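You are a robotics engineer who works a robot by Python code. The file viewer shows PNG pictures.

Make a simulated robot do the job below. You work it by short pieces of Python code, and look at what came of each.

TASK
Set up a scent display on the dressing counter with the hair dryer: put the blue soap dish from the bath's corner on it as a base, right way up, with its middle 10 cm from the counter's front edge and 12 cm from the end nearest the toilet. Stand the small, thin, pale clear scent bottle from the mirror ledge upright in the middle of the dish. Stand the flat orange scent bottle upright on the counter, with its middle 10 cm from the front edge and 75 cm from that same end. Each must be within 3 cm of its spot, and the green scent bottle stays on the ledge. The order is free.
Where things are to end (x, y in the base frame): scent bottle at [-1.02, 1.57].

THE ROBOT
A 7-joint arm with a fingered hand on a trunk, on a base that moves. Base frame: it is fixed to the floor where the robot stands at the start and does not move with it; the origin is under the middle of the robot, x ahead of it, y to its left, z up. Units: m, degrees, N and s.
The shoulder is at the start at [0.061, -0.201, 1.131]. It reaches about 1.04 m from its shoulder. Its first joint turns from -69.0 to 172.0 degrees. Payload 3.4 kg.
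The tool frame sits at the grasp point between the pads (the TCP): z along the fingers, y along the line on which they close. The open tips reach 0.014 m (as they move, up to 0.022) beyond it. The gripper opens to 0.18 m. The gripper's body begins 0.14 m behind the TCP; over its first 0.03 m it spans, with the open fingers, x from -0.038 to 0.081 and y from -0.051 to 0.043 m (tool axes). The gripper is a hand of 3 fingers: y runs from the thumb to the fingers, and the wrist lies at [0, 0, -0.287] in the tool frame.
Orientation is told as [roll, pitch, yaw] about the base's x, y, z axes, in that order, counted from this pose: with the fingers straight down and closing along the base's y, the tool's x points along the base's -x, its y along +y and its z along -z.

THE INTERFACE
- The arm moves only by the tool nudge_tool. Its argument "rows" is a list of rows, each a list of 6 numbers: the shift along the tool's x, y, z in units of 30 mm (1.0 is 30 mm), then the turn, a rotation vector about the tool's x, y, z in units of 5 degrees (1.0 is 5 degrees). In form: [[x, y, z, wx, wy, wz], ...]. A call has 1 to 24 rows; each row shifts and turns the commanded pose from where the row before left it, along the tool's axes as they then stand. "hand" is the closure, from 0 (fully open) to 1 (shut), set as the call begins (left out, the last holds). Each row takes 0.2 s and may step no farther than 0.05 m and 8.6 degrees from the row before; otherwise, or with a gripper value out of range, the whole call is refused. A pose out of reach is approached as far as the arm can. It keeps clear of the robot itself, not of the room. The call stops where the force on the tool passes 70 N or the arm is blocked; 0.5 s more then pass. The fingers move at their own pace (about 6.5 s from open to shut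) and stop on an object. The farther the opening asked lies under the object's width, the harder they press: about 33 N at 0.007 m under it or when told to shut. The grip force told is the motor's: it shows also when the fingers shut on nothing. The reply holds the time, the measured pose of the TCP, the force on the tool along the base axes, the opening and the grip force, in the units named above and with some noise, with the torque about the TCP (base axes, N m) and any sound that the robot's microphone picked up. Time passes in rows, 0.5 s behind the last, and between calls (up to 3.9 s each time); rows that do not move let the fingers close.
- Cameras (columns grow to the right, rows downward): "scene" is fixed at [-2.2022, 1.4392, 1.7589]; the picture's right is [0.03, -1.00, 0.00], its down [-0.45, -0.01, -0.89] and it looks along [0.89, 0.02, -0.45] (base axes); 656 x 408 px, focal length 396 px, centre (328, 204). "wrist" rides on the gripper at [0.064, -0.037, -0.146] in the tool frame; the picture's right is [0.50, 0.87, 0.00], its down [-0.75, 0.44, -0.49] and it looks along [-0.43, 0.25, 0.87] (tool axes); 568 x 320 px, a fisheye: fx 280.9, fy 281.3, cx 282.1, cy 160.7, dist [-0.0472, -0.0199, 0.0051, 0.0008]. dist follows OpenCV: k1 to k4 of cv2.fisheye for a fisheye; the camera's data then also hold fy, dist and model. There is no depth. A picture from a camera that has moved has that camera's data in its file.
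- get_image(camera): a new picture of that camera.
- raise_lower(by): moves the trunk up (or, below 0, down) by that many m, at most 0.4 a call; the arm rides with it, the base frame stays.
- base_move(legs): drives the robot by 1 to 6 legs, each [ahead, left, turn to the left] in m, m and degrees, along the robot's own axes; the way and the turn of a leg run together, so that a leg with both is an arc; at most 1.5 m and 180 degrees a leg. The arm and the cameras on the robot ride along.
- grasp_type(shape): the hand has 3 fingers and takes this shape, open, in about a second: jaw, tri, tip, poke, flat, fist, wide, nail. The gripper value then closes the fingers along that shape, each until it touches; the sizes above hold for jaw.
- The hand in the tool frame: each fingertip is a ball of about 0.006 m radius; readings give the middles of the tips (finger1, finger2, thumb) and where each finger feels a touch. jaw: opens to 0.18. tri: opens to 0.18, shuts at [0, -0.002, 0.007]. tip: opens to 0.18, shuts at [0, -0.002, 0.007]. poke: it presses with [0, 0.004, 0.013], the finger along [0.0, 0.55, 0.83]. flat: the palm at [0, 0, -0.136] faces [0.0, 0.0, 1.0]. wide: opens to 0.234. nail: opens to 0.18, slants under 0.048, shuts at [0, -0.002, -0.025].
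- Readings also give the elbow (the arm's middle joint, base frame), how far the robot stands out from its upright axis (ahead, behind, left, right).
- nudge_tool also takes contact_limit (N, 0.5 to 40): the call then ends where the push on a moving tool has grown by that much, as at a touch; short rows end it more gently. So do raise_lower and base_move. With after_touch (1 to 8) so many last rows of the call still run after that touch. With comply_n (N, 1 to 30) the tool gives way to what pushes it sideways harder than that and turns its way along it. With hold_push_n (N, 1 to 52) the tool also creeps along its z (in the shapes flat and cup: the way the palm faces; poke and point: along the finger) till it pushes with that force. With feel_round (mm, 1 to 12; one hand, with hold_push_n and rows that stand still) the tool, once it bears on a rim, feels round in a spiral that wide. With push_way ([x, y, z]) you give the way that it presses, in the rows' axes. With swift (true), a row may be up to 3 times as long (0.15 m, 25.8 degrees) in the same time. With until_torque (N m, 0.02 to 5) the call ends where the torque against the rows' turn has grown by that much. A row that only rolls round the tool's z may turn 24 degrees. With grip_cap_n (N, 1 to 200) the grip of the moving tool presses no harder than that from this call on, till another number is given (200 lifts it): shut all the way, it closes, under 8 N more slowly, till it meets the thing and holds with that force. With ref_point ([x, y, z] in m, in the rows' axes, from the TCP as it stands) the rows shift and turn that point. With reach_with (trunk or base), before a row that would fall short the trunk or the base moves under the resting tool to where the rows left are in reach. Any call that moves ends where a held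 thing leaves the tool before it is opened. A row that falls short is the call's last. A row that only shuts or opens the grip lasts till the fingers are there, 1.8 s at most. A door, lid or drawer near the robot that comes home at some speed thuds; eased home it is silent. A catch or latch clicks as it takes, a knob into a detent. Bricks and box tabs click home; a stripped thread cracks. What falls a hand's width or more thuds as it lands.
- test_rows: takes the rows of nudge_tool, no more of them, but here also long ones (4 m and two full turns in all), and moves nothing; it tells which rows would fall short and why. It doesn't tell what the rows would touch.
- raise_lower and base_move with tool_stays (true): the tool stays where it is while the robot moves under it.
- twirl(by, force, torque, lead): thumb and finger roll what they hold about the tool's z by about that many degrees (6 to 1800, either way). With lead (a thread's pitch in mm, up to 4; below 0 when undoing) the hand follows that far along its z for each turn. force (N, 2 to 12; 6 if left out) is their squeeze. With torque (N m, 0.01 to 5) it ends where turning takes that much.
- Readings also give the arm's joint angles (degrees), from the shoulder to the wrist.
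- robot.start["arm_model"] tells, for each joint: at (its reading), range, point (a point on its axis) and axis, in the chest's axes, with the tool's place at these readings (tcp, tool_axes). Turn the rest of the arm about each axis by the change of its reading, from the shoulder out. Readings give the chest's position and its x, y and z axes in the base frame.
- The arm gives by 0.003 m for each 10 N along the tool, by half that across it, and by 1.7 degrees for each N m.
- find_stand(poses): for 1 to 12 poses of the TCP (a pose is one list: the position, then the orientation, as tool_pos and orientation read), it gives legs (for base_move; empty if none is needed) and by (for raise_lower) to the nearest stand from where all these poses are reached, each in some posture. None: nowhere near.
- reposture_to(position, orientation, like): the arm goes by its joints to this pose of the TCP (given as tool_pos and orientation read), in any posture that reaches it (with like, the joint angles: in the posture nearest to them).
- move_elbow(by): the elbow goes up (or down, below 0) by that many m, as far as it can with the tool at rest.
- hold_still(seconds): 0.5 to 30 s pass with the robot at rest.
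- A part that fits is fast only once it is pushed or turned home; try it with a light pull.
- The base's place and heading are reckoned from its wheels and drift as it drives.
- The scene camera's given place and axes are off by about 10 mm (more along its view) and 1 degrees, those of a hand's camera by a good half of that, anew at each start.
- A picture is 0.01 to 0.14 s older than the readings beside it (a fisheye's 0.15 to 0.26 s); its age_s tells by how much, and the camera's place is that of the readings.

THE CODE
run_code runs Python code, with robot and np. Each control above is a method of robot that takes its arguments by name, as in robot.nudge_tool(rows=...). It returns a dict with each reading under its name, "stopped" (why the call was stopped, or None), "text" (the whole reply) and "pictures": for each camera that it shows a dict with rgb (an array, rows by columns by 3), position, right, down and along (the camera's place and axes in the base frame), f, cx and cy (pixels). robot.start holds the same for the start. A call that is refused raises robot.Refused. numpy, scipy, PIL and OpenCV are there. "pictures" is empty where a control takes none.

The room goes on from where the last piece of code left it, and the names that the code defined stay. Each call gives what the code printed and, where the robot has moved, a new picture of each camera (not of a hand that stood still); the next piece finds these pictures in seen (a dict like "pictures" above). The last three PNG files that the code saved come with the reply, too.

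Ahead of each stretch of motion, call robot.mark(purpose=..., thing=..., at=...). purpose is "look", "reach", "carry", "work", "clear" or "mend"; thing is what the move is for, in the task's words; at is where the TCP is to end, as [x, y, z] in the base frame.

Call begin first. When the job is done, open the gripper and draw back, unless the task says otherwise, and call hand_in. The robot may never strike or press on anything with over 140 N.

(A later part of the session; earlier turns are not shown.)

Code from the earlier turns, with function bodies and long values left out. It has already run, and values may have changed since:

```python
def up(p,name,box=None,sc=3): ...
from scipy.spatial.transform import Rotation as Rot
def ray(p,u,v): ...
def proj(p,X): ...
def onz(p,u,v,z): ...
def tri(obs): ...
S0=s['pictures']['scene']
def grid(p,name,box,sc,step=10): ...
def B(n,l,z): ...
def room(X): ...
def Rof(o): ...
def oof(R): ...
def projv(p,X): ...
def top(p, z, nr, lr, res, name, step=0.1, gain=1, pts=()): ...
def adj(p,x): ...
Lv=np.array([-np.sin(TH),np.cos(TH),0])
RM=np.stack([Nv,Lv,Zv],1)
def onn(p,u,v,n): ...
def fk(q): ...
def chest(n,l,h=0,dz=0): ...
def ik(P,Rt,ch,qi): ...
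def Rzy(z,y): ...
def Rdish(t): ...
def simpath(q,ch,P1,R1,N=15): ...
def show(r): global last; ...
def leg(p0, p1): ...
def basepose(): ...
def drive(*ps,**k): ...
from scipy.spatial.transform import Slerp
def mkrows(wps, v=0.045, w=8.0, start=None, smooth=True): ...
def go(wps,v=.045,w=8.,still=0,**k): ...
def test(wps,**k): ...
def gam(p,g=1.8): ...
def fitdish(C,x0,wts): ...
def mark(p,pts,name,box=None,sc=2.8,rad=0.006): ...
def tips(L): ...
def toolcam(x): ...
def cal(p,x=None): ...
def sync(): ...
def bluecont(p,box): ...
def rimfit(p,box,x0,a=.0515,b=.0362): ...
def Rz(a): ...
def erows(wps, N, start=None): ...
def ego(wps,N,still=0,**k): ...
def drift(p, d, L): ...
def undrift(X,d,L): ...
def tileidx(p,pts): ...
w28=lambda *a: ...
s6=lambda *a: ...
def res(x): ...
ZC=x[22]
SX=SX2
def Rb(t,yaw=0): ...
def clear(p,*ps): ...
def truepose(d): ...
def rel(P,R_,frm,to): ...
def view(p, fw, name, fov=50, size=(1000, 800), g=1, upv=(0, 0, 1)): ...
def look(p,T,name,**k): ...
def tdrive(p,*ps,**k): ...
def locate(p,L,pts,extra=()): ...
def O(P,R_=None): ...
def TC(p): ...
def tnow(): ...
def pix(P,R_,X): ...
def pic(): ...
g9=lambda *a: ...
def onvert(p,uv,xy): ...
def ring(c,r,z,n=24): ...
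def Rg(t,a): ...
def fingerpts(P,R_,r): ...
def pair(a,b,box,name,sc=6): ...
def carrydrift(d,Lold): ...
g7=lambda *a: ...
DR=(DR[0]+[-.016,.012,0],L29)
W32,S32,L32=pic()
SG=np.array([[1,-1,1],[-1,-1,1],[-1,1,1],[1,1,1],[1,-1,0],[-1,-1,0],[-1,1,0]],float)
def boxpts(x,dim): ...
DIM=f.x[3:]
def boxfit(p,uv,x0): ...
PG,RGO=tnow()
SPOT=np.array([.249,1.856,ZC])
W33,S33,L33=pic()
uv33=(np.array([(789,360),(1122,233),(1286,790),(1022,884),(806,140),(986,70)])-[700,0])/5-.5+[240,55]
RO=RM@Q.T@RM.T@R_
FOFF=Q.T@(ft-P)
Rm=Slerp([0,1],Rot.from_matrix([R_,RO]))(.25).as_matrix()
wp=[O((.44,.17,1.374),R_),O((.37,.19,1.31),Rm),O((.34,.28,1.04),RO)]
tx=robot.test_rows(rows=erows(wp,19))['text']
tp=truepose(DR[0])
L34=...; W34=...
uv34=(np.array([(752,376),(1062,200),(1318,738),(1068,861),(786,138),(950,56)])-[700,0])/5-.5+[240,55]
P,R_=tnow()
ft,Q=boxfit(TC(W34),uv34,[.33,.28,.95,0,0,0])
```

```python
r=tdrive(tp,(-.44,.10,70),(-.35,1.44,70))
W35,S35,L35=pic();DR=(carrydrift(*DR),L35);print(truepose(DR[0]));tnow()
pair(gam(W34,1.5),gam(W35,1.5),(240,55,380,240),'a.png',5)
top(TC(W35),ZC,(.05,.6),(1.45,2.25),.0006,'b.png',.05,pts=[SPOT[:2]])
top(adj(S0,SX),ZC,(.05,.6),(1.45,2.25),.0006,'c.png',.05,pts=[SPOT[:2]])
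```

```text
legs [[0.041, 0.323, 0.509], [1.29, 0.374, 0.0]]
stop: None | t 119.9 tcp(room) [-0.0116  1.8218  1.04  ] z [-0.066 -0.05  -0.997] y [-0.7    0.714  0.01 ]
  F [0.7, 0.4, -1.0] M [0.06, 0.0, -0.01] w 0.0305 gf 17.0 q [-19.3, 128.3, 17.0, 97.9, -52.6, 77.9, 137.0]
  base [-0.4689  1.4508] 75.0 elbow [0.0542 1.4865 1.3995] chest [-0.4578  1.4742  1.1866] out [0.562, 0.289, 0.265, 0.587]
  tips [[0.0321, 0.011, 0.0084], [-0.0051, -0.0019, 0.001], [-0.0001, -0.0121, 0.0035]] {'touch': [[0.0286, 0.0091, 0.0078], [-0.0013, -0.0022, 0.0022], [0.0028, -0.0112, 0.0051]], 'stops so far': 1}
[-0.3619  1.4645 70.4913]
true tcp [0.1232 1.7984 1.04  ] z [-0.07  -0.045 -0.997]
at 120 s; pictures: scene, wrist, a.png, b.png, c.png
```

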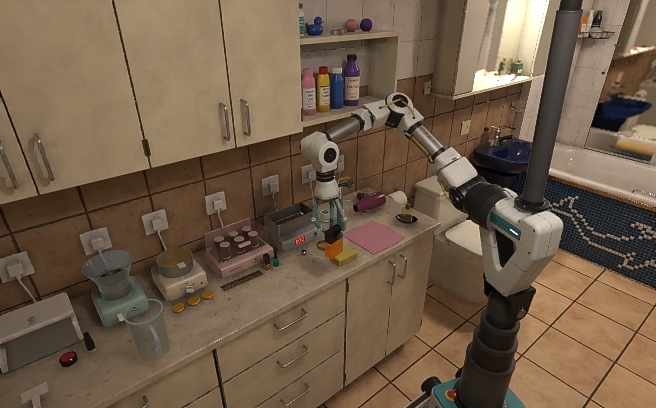

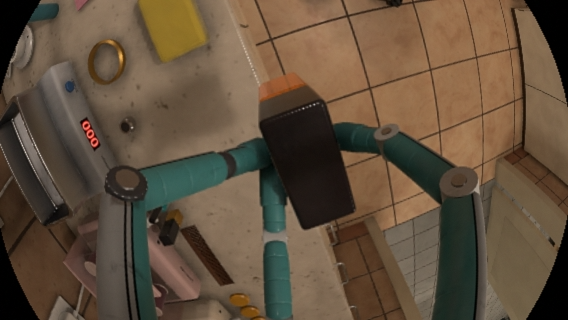

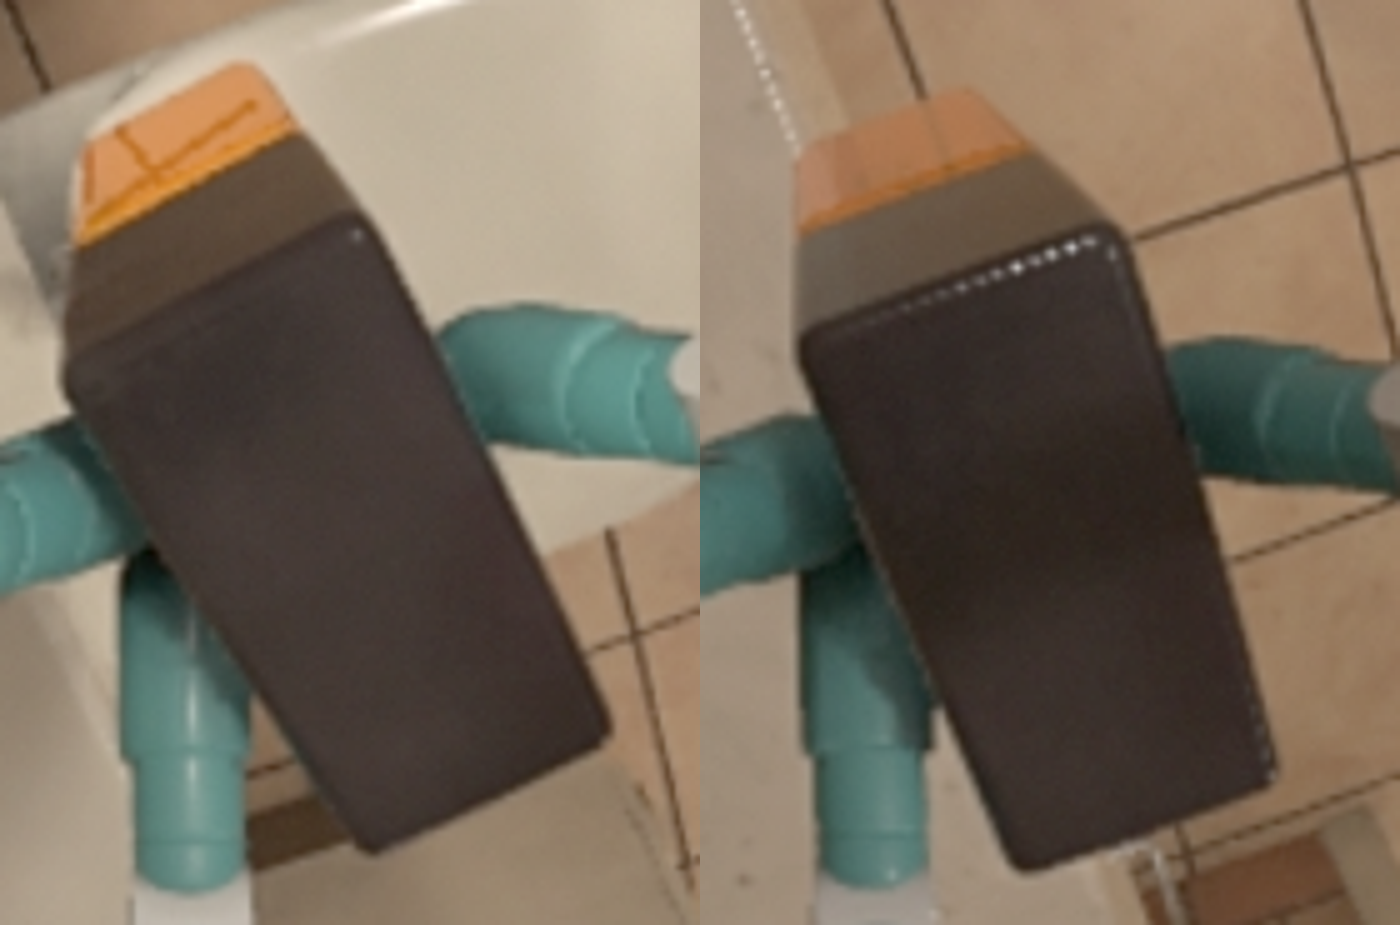

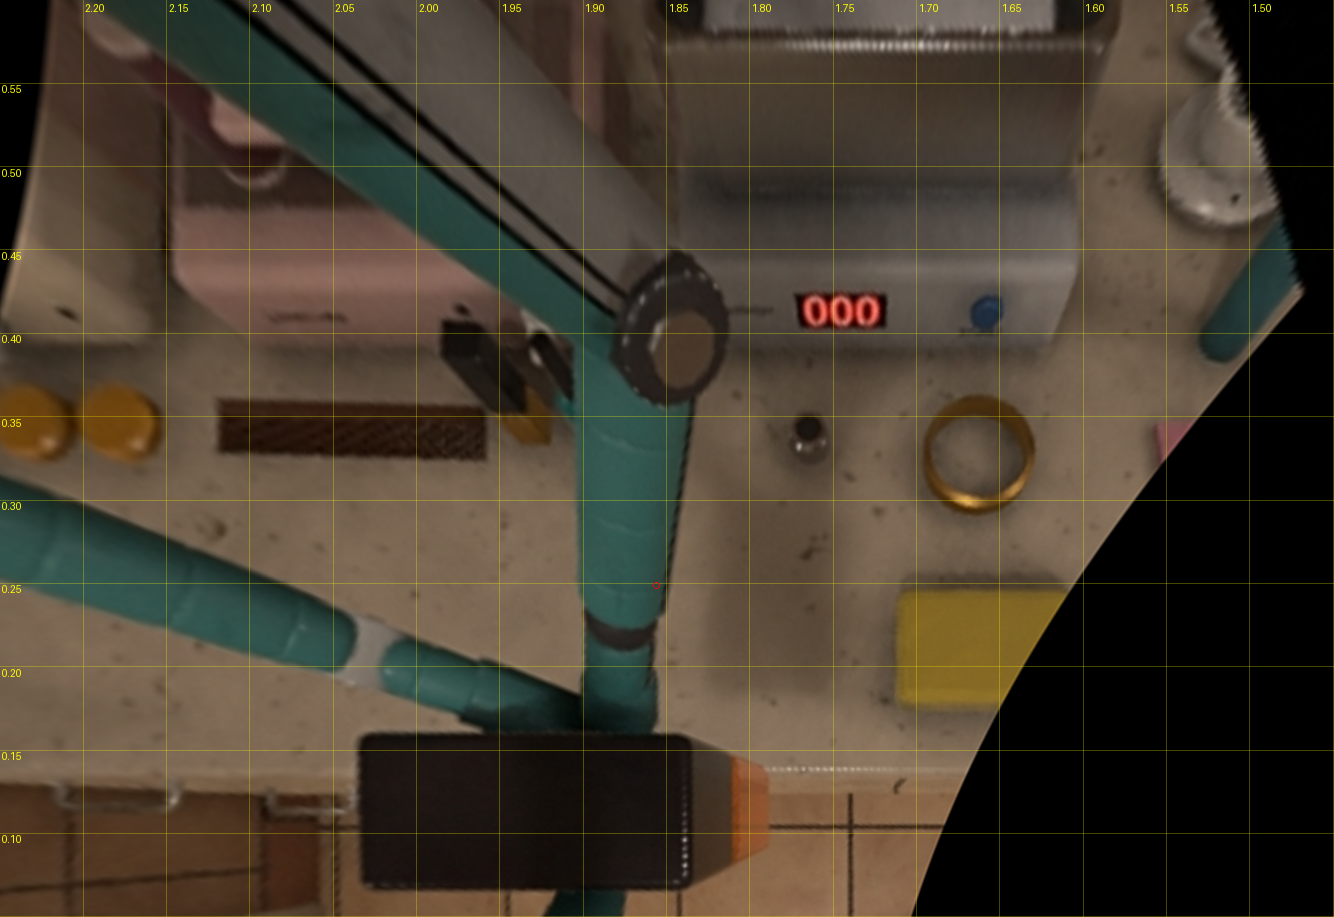

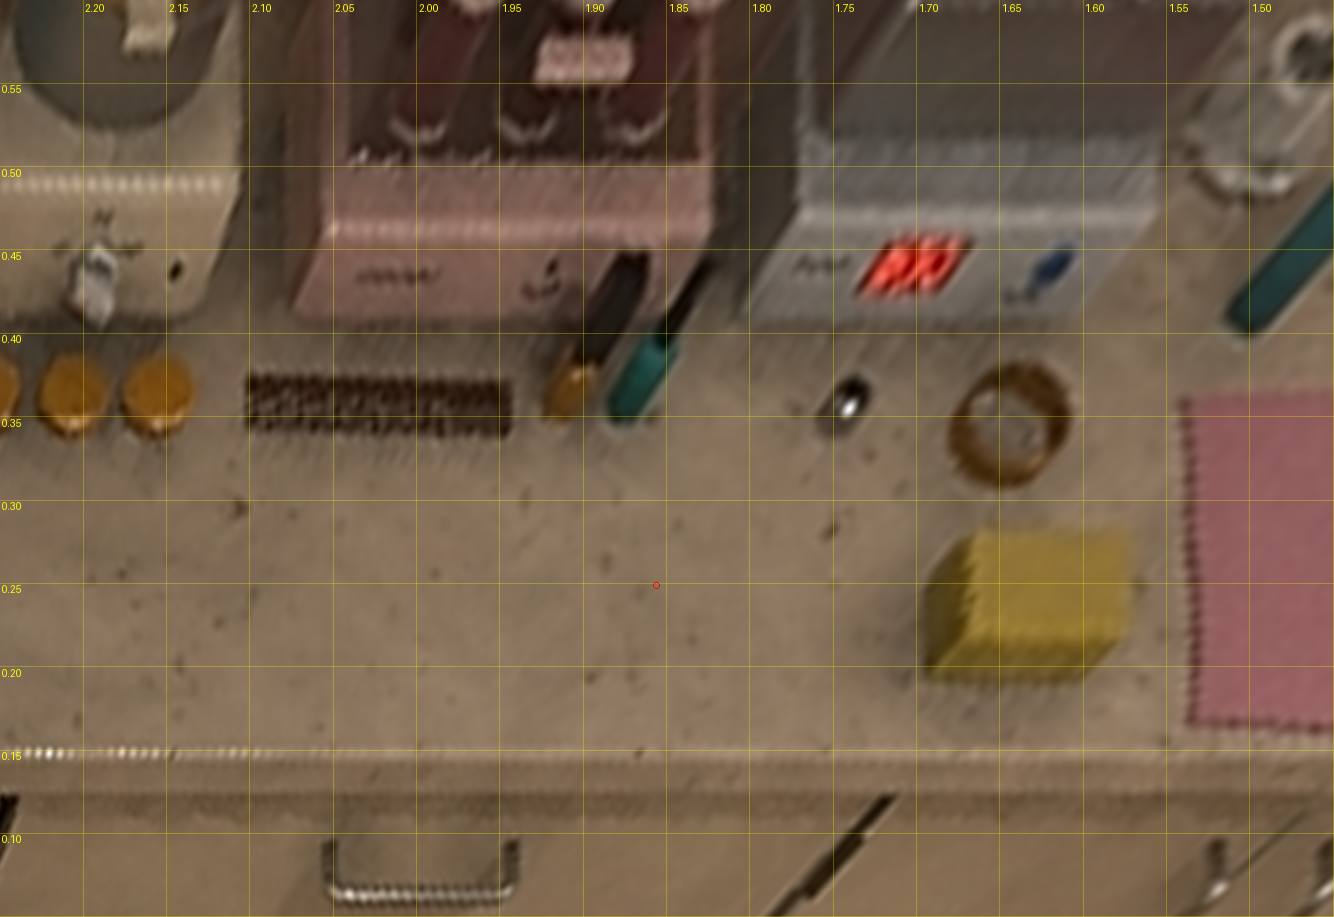

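```python
DR=(DR[0]+[.013,-.012,0],L35);SPOT=np.array([.248,1.856,ZC])
uv35=(np.array([(792,337),(1122,212),(1285,783),(1018,880),(792,152),(970,80)])-[700,0])/5-.5+[240,55]
P,R_=tnow();ft,Q=boxfit(TC(W35),uv35,[.12,1.79,.95,0,0,0]);FOFF=Q.T@(ft-P);print(FOFF)
print([Q.T@(room(drift(t,*DR))-ft) for t in tips(L35)])
def righted(P,R_,ft,Q):
    u=Q[:,2];ax=np.cross(u,[0,0,1]);C_=Rot.from_rotvec(ax/np.linalg.norm(ax)*np.arccos(u[2])).as_matrix()
    return RM@C_@RM.T@R_,C_@(ft-P)
RO,FO=righted(P,R_,ft,Q);TP=SPOT-FO;print(TP)
robot.mark(purpose='carry',thing='flat orange scent bottle',at=list(B(*O(TP)[0])))
wp=[O(TP+[-.012,-.006,.04],RO),O(TP+[0,0,.012],RO)]
tx=robot.test_rows(rows=erows(wp,10))['text'];print(tx)
if tx.startswith('every'):
    r=ego(wp,10);tnow()
    W36,S36,L36=pic();pair(gam(W35,1.5),gam(W36,1.5),(240,55,380,240),'a.png',5)
    mark(adj(S36,SX),[B(*(SPOT+k)) for k in SG*DIM],'b.png',(260,210,340,300),11,.0008)
```

```text
true tcp [0.1362 1.7864 1.04  ] z [-0.07  -0.045 -0.997]
foot [0.1254 1.7872 0.9538] up [-0.0374 -0.021   0.9991] lean 2.5 yaw -0.1 [ 0.  -0.5 -0.4  0.4 -0.1  0.1  0.5  0.1 -0.1 -0.7  0.   0.5]
[-0.014  -0.001  -0.0857]
[array([-0.0183, -0.0117,  0.0815]), array([0.019 , 0.0027, 0.084 ]), array([ 0.0215, -0.0085,  0.082 ])]
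[0.262  1.8569 0.9074]
every row is in reach
fingertips at the last pose, as now bent (base frame): [[-1.17, 1.484, 0.915], [-1.154, 1.52, 0.918], [-1.144, 1.514, 0.917]]
stop: None | t 122.4 tcp(room) [0.1078 1.9036 0.9201] z [-0.095 -0.069 -0.993] y [-0.699  0.715  0.017]
  F [-0.5, -0.3, -1.8] M [-0.01, 0.01, -0.04] w 0.0305 gf 15.9 q [-47.1, 132.4, 19.3, 68.9, -45.1, 72.0, 115.5]
  base [-0.469   1.4509] 75.0 elbow [0.0591 1.5895 1.3284] chest [-0.4571  1.4753  1.1861] out [0.659, 0.289, 0.265, 0.587]
  tips [[0.0287, 0.0134, 0.0097], [-0.0061, -0.0029, 0.0011], [0.0001, -0.0115, 0.0027]] {'touch': [[0.0275, 0.013, 0.0079], [-0.0012, -0.0026, 0.0043], [0.0019, -0.0093, 0.0037]], "joints allow a turn about the tool's z of": [70.0, -290.0], 'stops so far': 1}
true tcp [0.2617 1.8585 0.9201] z [-0.101 -0.062 -0.993]
at 122 s; pictures: scene, wrist, a.png, b.png
```

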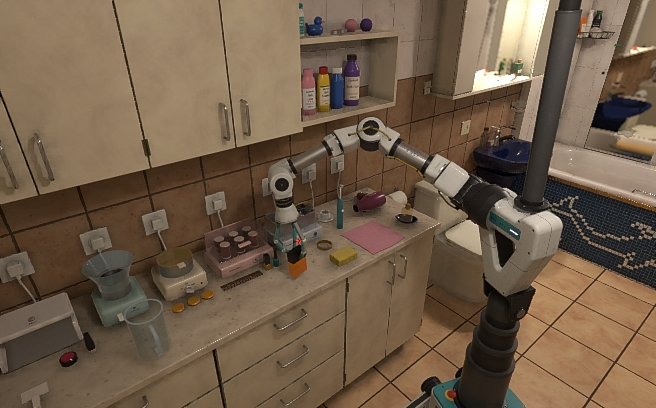

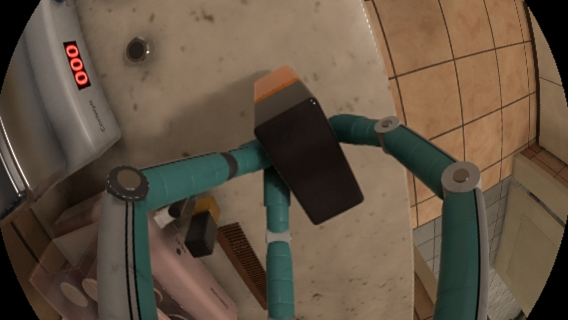

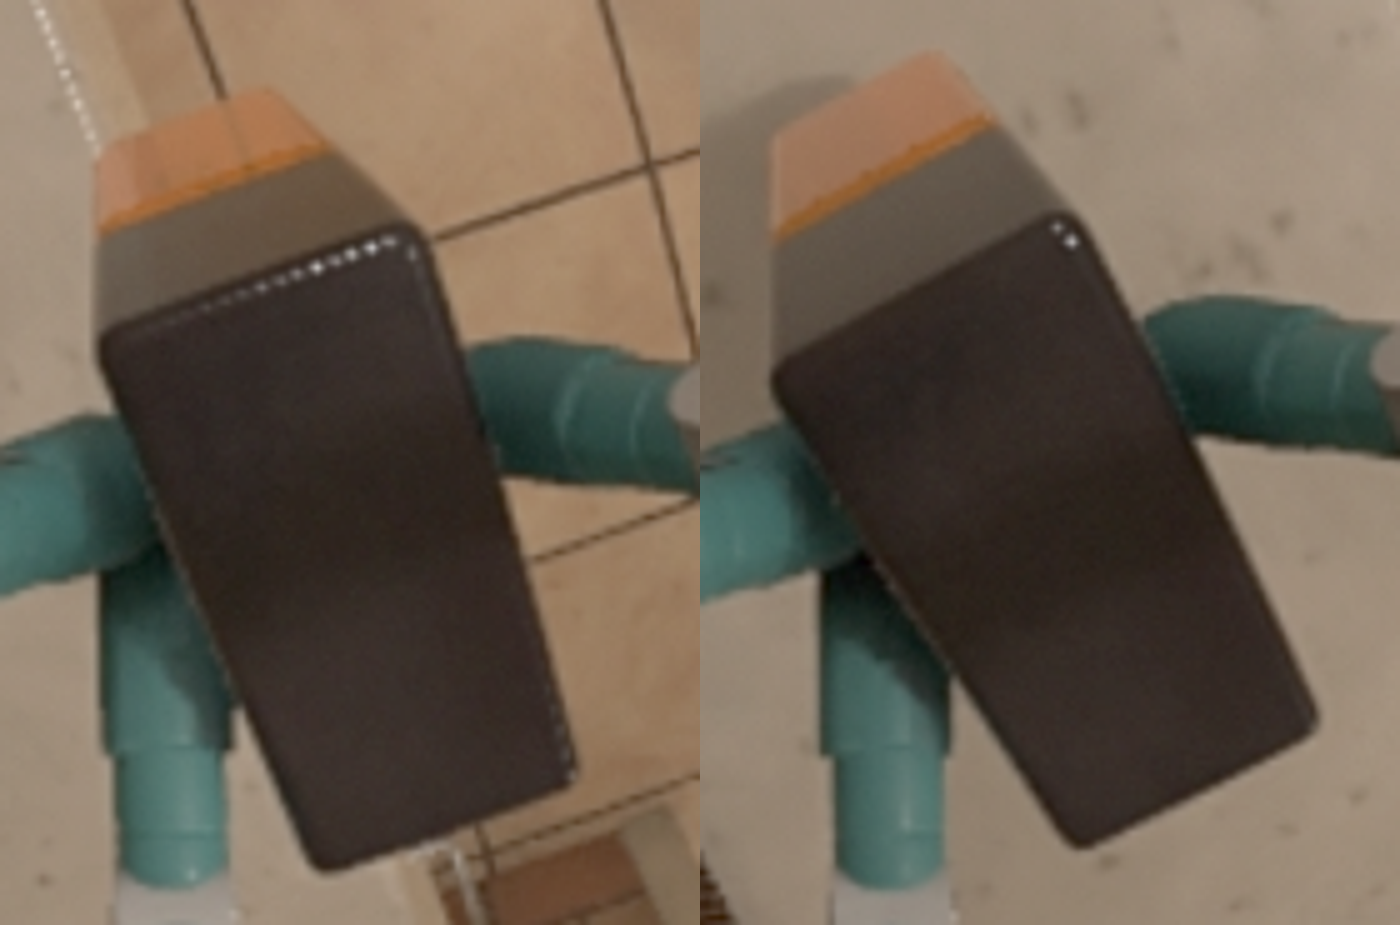

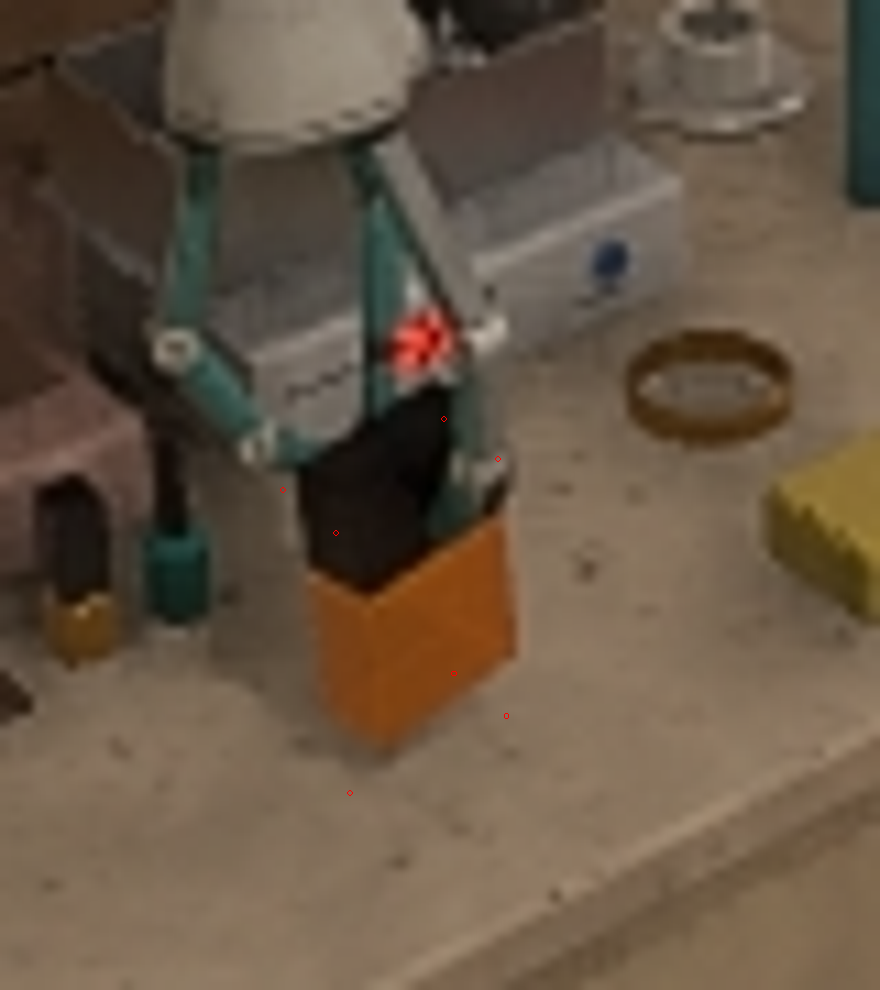

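```python
uv36=(np.array([(762,376),(1068,199),(1327,727),(1076,858),(772,136),(937,44)])-[700,0])/5-.5+[240,55]
P,R_=tnow();ft,Q=boxfit(TC(W36),uv36,[.25,1.856,.83,0,0,0])
R2,F2=righted(P,R_,ft,Q)
RO2=Slerp([0,1],Rot.from_matrix([RO,R2]))(.6).as_matrix();TP=SPOT+[0,.002,0]-(.4*FO+.6*F2);print(TP,room(RO2[:,2]))
T1=O(TP+[0,0,.005],RO2);T2=O(TP+[0,0,-.012],RO2)
rows=mkrows([T1],v=.003,w=1,smooth=False)+mkrows([T2],v=.0015,start=T1,smooth=False);print(len(rows))
r=show(robot.nudge_tool(rows=rows,contact_limit=3.5));tnow()
W37,S37,L37=pic();pair(gam(W36,1.5),gam(W37,1.5),(240,55,380,240),'a.png',5)
mark(adj(S37,SX),[B(*(SPOT+k)) for k in SG*DIM],'b.png',(260,210,340,300),11,.0008)
```

```text
true tcp [0.2617 1.8585 0.9201] z [-0.101 -0.062 -0.993]
foot [0.248  1.8503 0.8345] up [0.0088 0.047  0.9989] lean 2.7 yaw 9.1 [-0.4 -0.6  0.1  0.6  0.1  0.4  0.4 -0.5 -0.3  0.2  0.2 -0.2]
[0.2614 1.8609 0.9076] [-0.0978 -0.0351 -0.9946]
15
stop: stopped in row 12: the force on the tool changed by as much as was asked; the commanded pose now lies on the row's line, as far along as the tool got | t 125.3 tcp(room) [0.1081 1.9046 0.9031] z [-0.1   -0.045 -0.994] y [-0.701  0.712  0.038]
  F [-0.5, 0.2, -0.5] M [-0.02, -0.03, 0.04] w 0.0301 gf 15.9 q [-48.7, 130.9, 20.7, 69.8, -46.4, 69.5, 115.8]
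  base [-0.4689  1.4508] 75.0 elbow [0.067  1.5872 1.3167] chest [-0.4577  1.4744  1.1867] out [0.658, 0.289, 0.265, 0.591]
  tips [[0.029, 0.0148, 0.0092], [-0.0061, -0.0029, 0.0011], [0.0001, -0.0115, 0.0027]] {'touch': [[0.0256, 0.0132, 0.0078], [-0.002, -0.0025, 0.0044], [0.0018, -0.0088, 0.0032]], "joints allow a turn about the tool's z of": [70.0, -290.0], 'stops so far': 1, 'stopped in row 12': "the force on the tool changed by as much as was asked; the commanded pose now lies on the row's line, as far along as the tool got"}
true tcp [0.2621 1.8595 0.9031] z [-0.103 -0.037 -0.994]
at 125 s; pictures: scene, wrist, a.png, b.png
```

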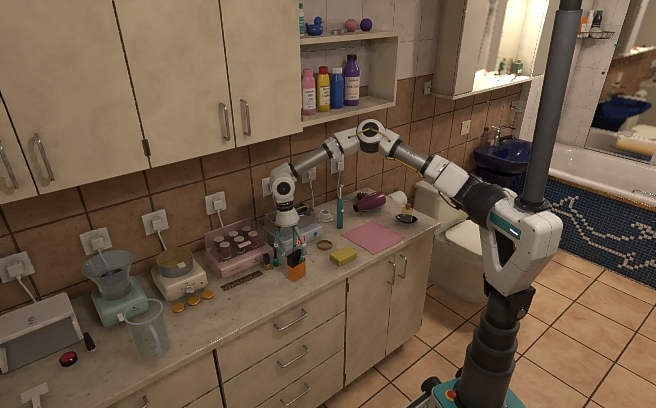

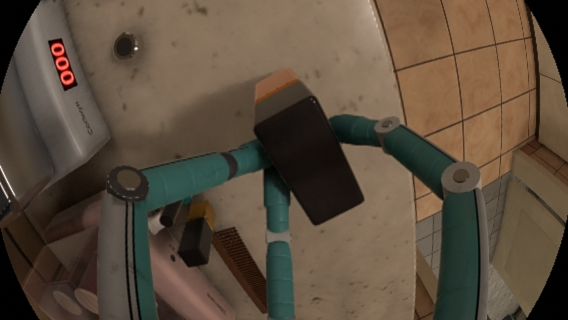

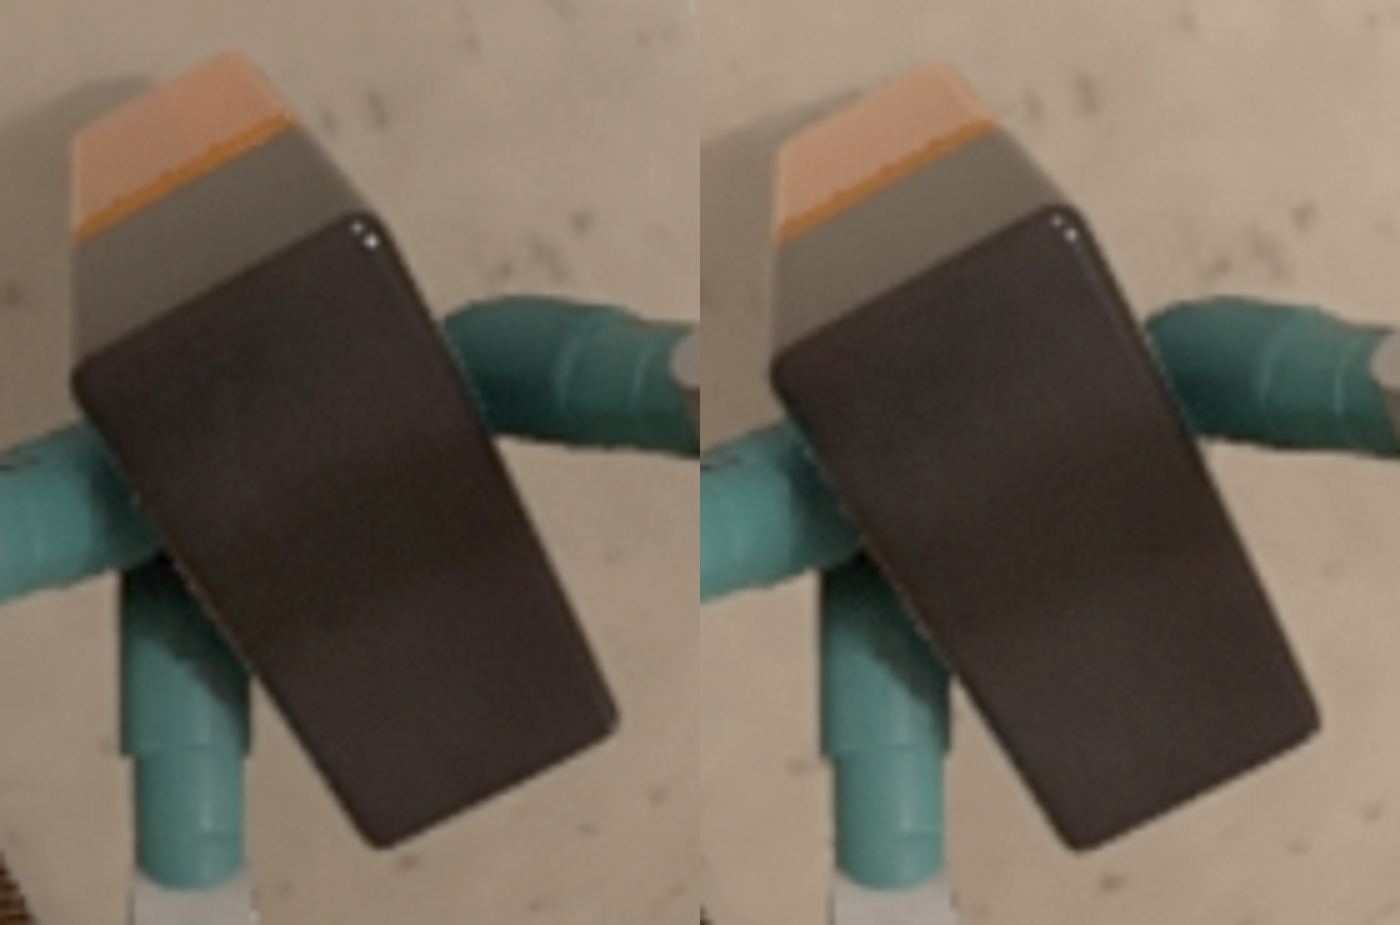

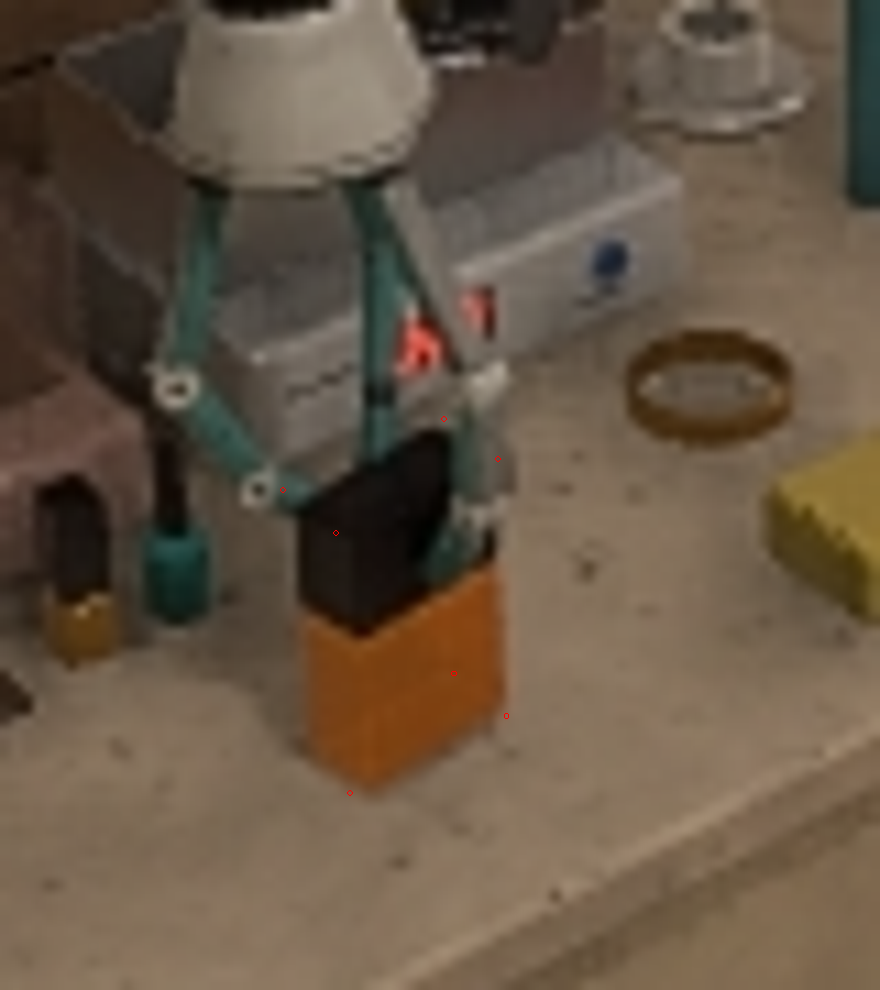

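```python
P,R_=tnow()
robot.mark(purpose='clear',thing='flat orange scent bottle',at=list(B(*O((.10,1.72,1.08))[0])))
r=show(robot.nudge_tool(rows=[[0]*6],hand=.55));tnow()
W38,S38,L38=pic();pair(gam(W37,1.5),gam(W38,1.5),(240,55,380,240),'a.png',5)
mark(adj(S38,SX),[B(*(SPOT+k)) for k in SG*DIM],'b.png',(260,210,340,300),11,.0008)
print([room(drift(t,*DR)) for t in tips(L38)])
```

```text
true tcp [0.2621 1.8595 0.9031] z [-0.103 -0.037 -0.994]
stop: None | t 127.1 tcp(room) [0.1078 1.9047 0.9028] z [-0.1   -0.045 -0.994] y [-0.701  0.712  0.038]
  F [-0.6, -0.5, -0.3] M [-0.02, -0.04, 0.0] w 0.0807 gf 0.1 q [-48.7, 130.9, 20.7, 69.8, -46.4, 69.5, 115.9]
  base [-0.4689  1.4508] 75.0 elbow [0.067  1.5872 1.3167] chest [-0.4576  1.4746  1.1868] out [0.676, 0.289, 0.265, 0.591]
  tips [[0.0418, 0.0241, 0.0073], [-0.0403, 0.0233, 0.0081], [-0.0003, -0.0469, 0.0082]] {'mean force': [-0.09, -0.03, -0.21], "joints allow a turn about the tool's z of": [70.0, -290.0], 'stops so far': 1}
true tcp [0.2617 1.8596 0.9028] z [-0.103 -0.037 -0.994]
[array([0.2137, 1.8509, 0.9008]), array([0.2765, 1.9031, 0.8915]), array([0.2912, 1.8236, 0.8928])]
at 127 s; pictures: scene, wrist, a.png, b.png
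```

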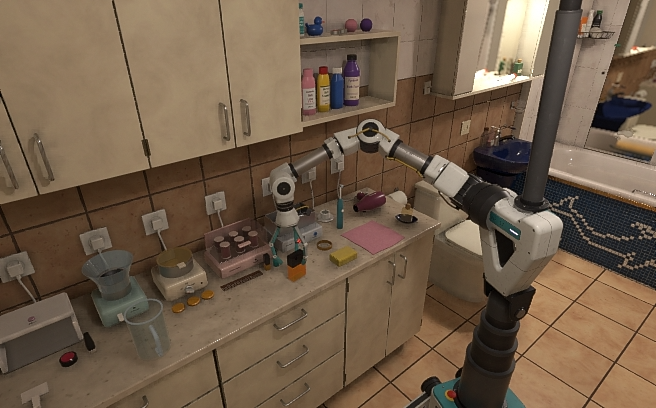

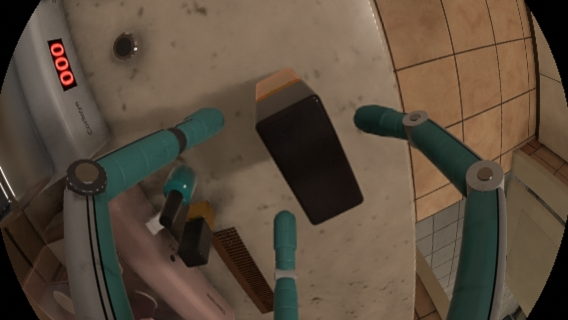

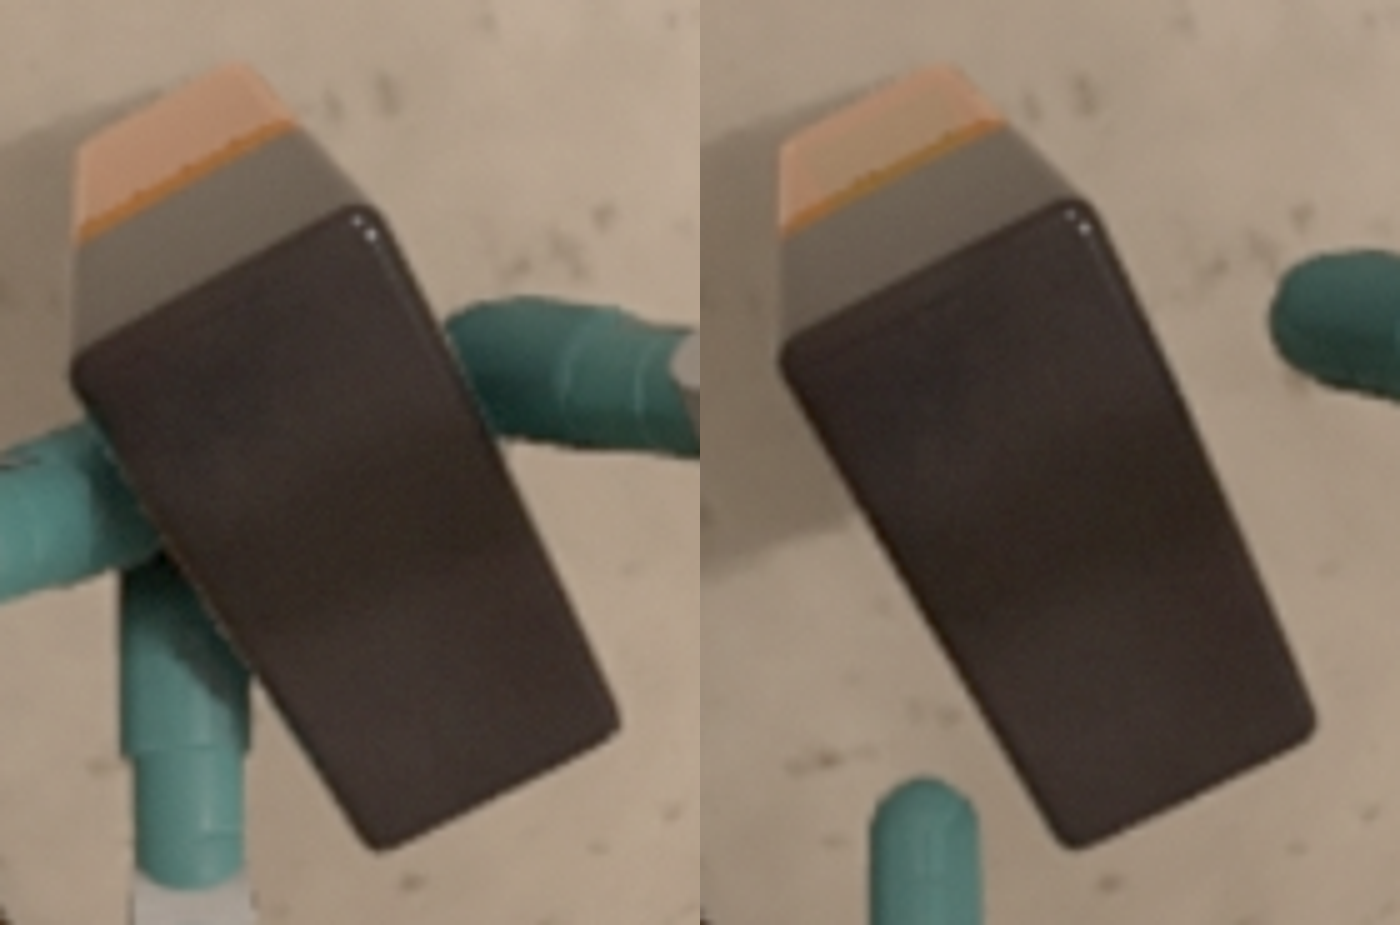

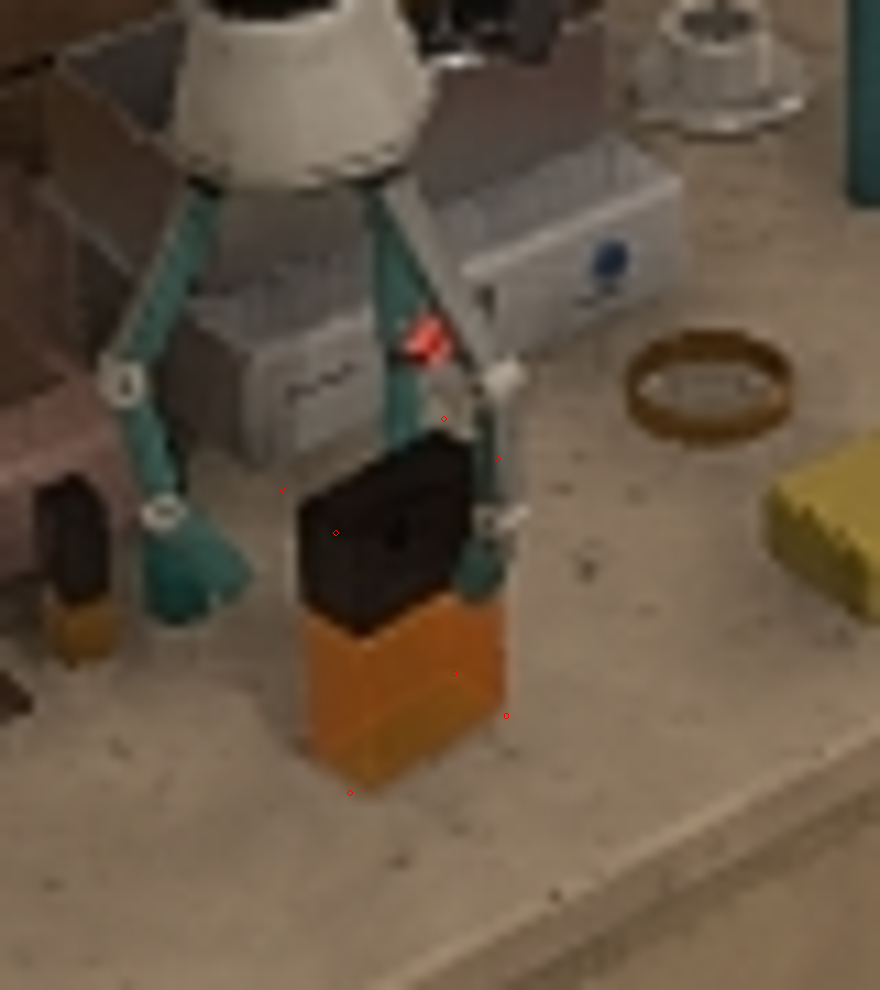

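```python
P,R_=tnow()
Ru=Rot.from_rotvec(-Lv*np.radians(6)).as_matrix()@R_
wp=[O(P+[-.003,0,.062],Ru),O(P+[-.03,-.015,.095],Ru),O((.08,1.77,1.07),Rot.from_rotvec(-Lv*np.radians(12)).as_matrix()@R_)]
robot.mark(purpose='clear',thing='flat orange scent bottle',at=list(B(*wp[-1][0])))
tx=robot.test_rows(rows=erows(wp,13))['text'];print(tx)
if tx.startswith('every'):
    r=ego(wp,13,hand=0.0);tnow()
    W39,S39,L39=pic()
    up(S39,'a.png',sc=2.5)
    top(TC(W39),ZC-.003,(.05,.6),(1.45,2.25),.0006,'b.png',.05,pts=[SPOT[:2]])
    d=np.abs(S39['rgb'].astype(int)-S0['rgb']).clip(0,80)*3;up(dict(rgb=d.astype('u1')),'c.png',sc=2.2)
    Sx=adj(S39,SX);c=[onz(Sx,*(np.array(k)/11-.5+[260,210]),ZC) for k in[(312,752),(505,703)]];m=np.mean(c,0);print('orange',m,room(m))
```

```text
true tcp [0.2617 1.8596 0.9028] z [-0.103 -0.037 -0.994]
every row is in reach
fingertips at the last pose, as now bent (base frame): [[-1.25, 1.286, 1.059], [-1.241, 1.367, 1.064], [-1.176, 1.321, 1.067]]
stop: None | t 130.1 tcp(room) [-0.0652  1.8019  1.0706] z [ 0.107 -0.03  -0.994] y [-0.693  0.715 -0.096]
  F [-0.4, 0.2, -0.2] M [0.0, 0.03, -0.01] w 0.1794 gf 0.1 q [-12.3, 137.0, 17.6, 109.4, -54.4, 75.2, 149.6]
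  base [-0.4689  1.4508] 75.0 elbow [0.0099 1.482  1.4546] chest [-0.4587  1.4746  1.1876] out [0.548, 0.289, 0.265, 0.548]
  tips [[0.083, 0.0476, 0.0068], [-0.0825, 0.0479, 0.0069], [-0.0001, -0.0971, 0.0068]] {"joints allow a turn about the tool's z of": [30.0, -330.0], 'stops so far': 1}
true tcp [0.0812 1.7707 1.0706] z [ 0.104 -0.038 -0.994]
orange [-1.0169  1.5688  0.8217] [0.2488 1.853  0.8217]
at 130 s; pictures: scene, wrist, a.png, b.png, c.png
```

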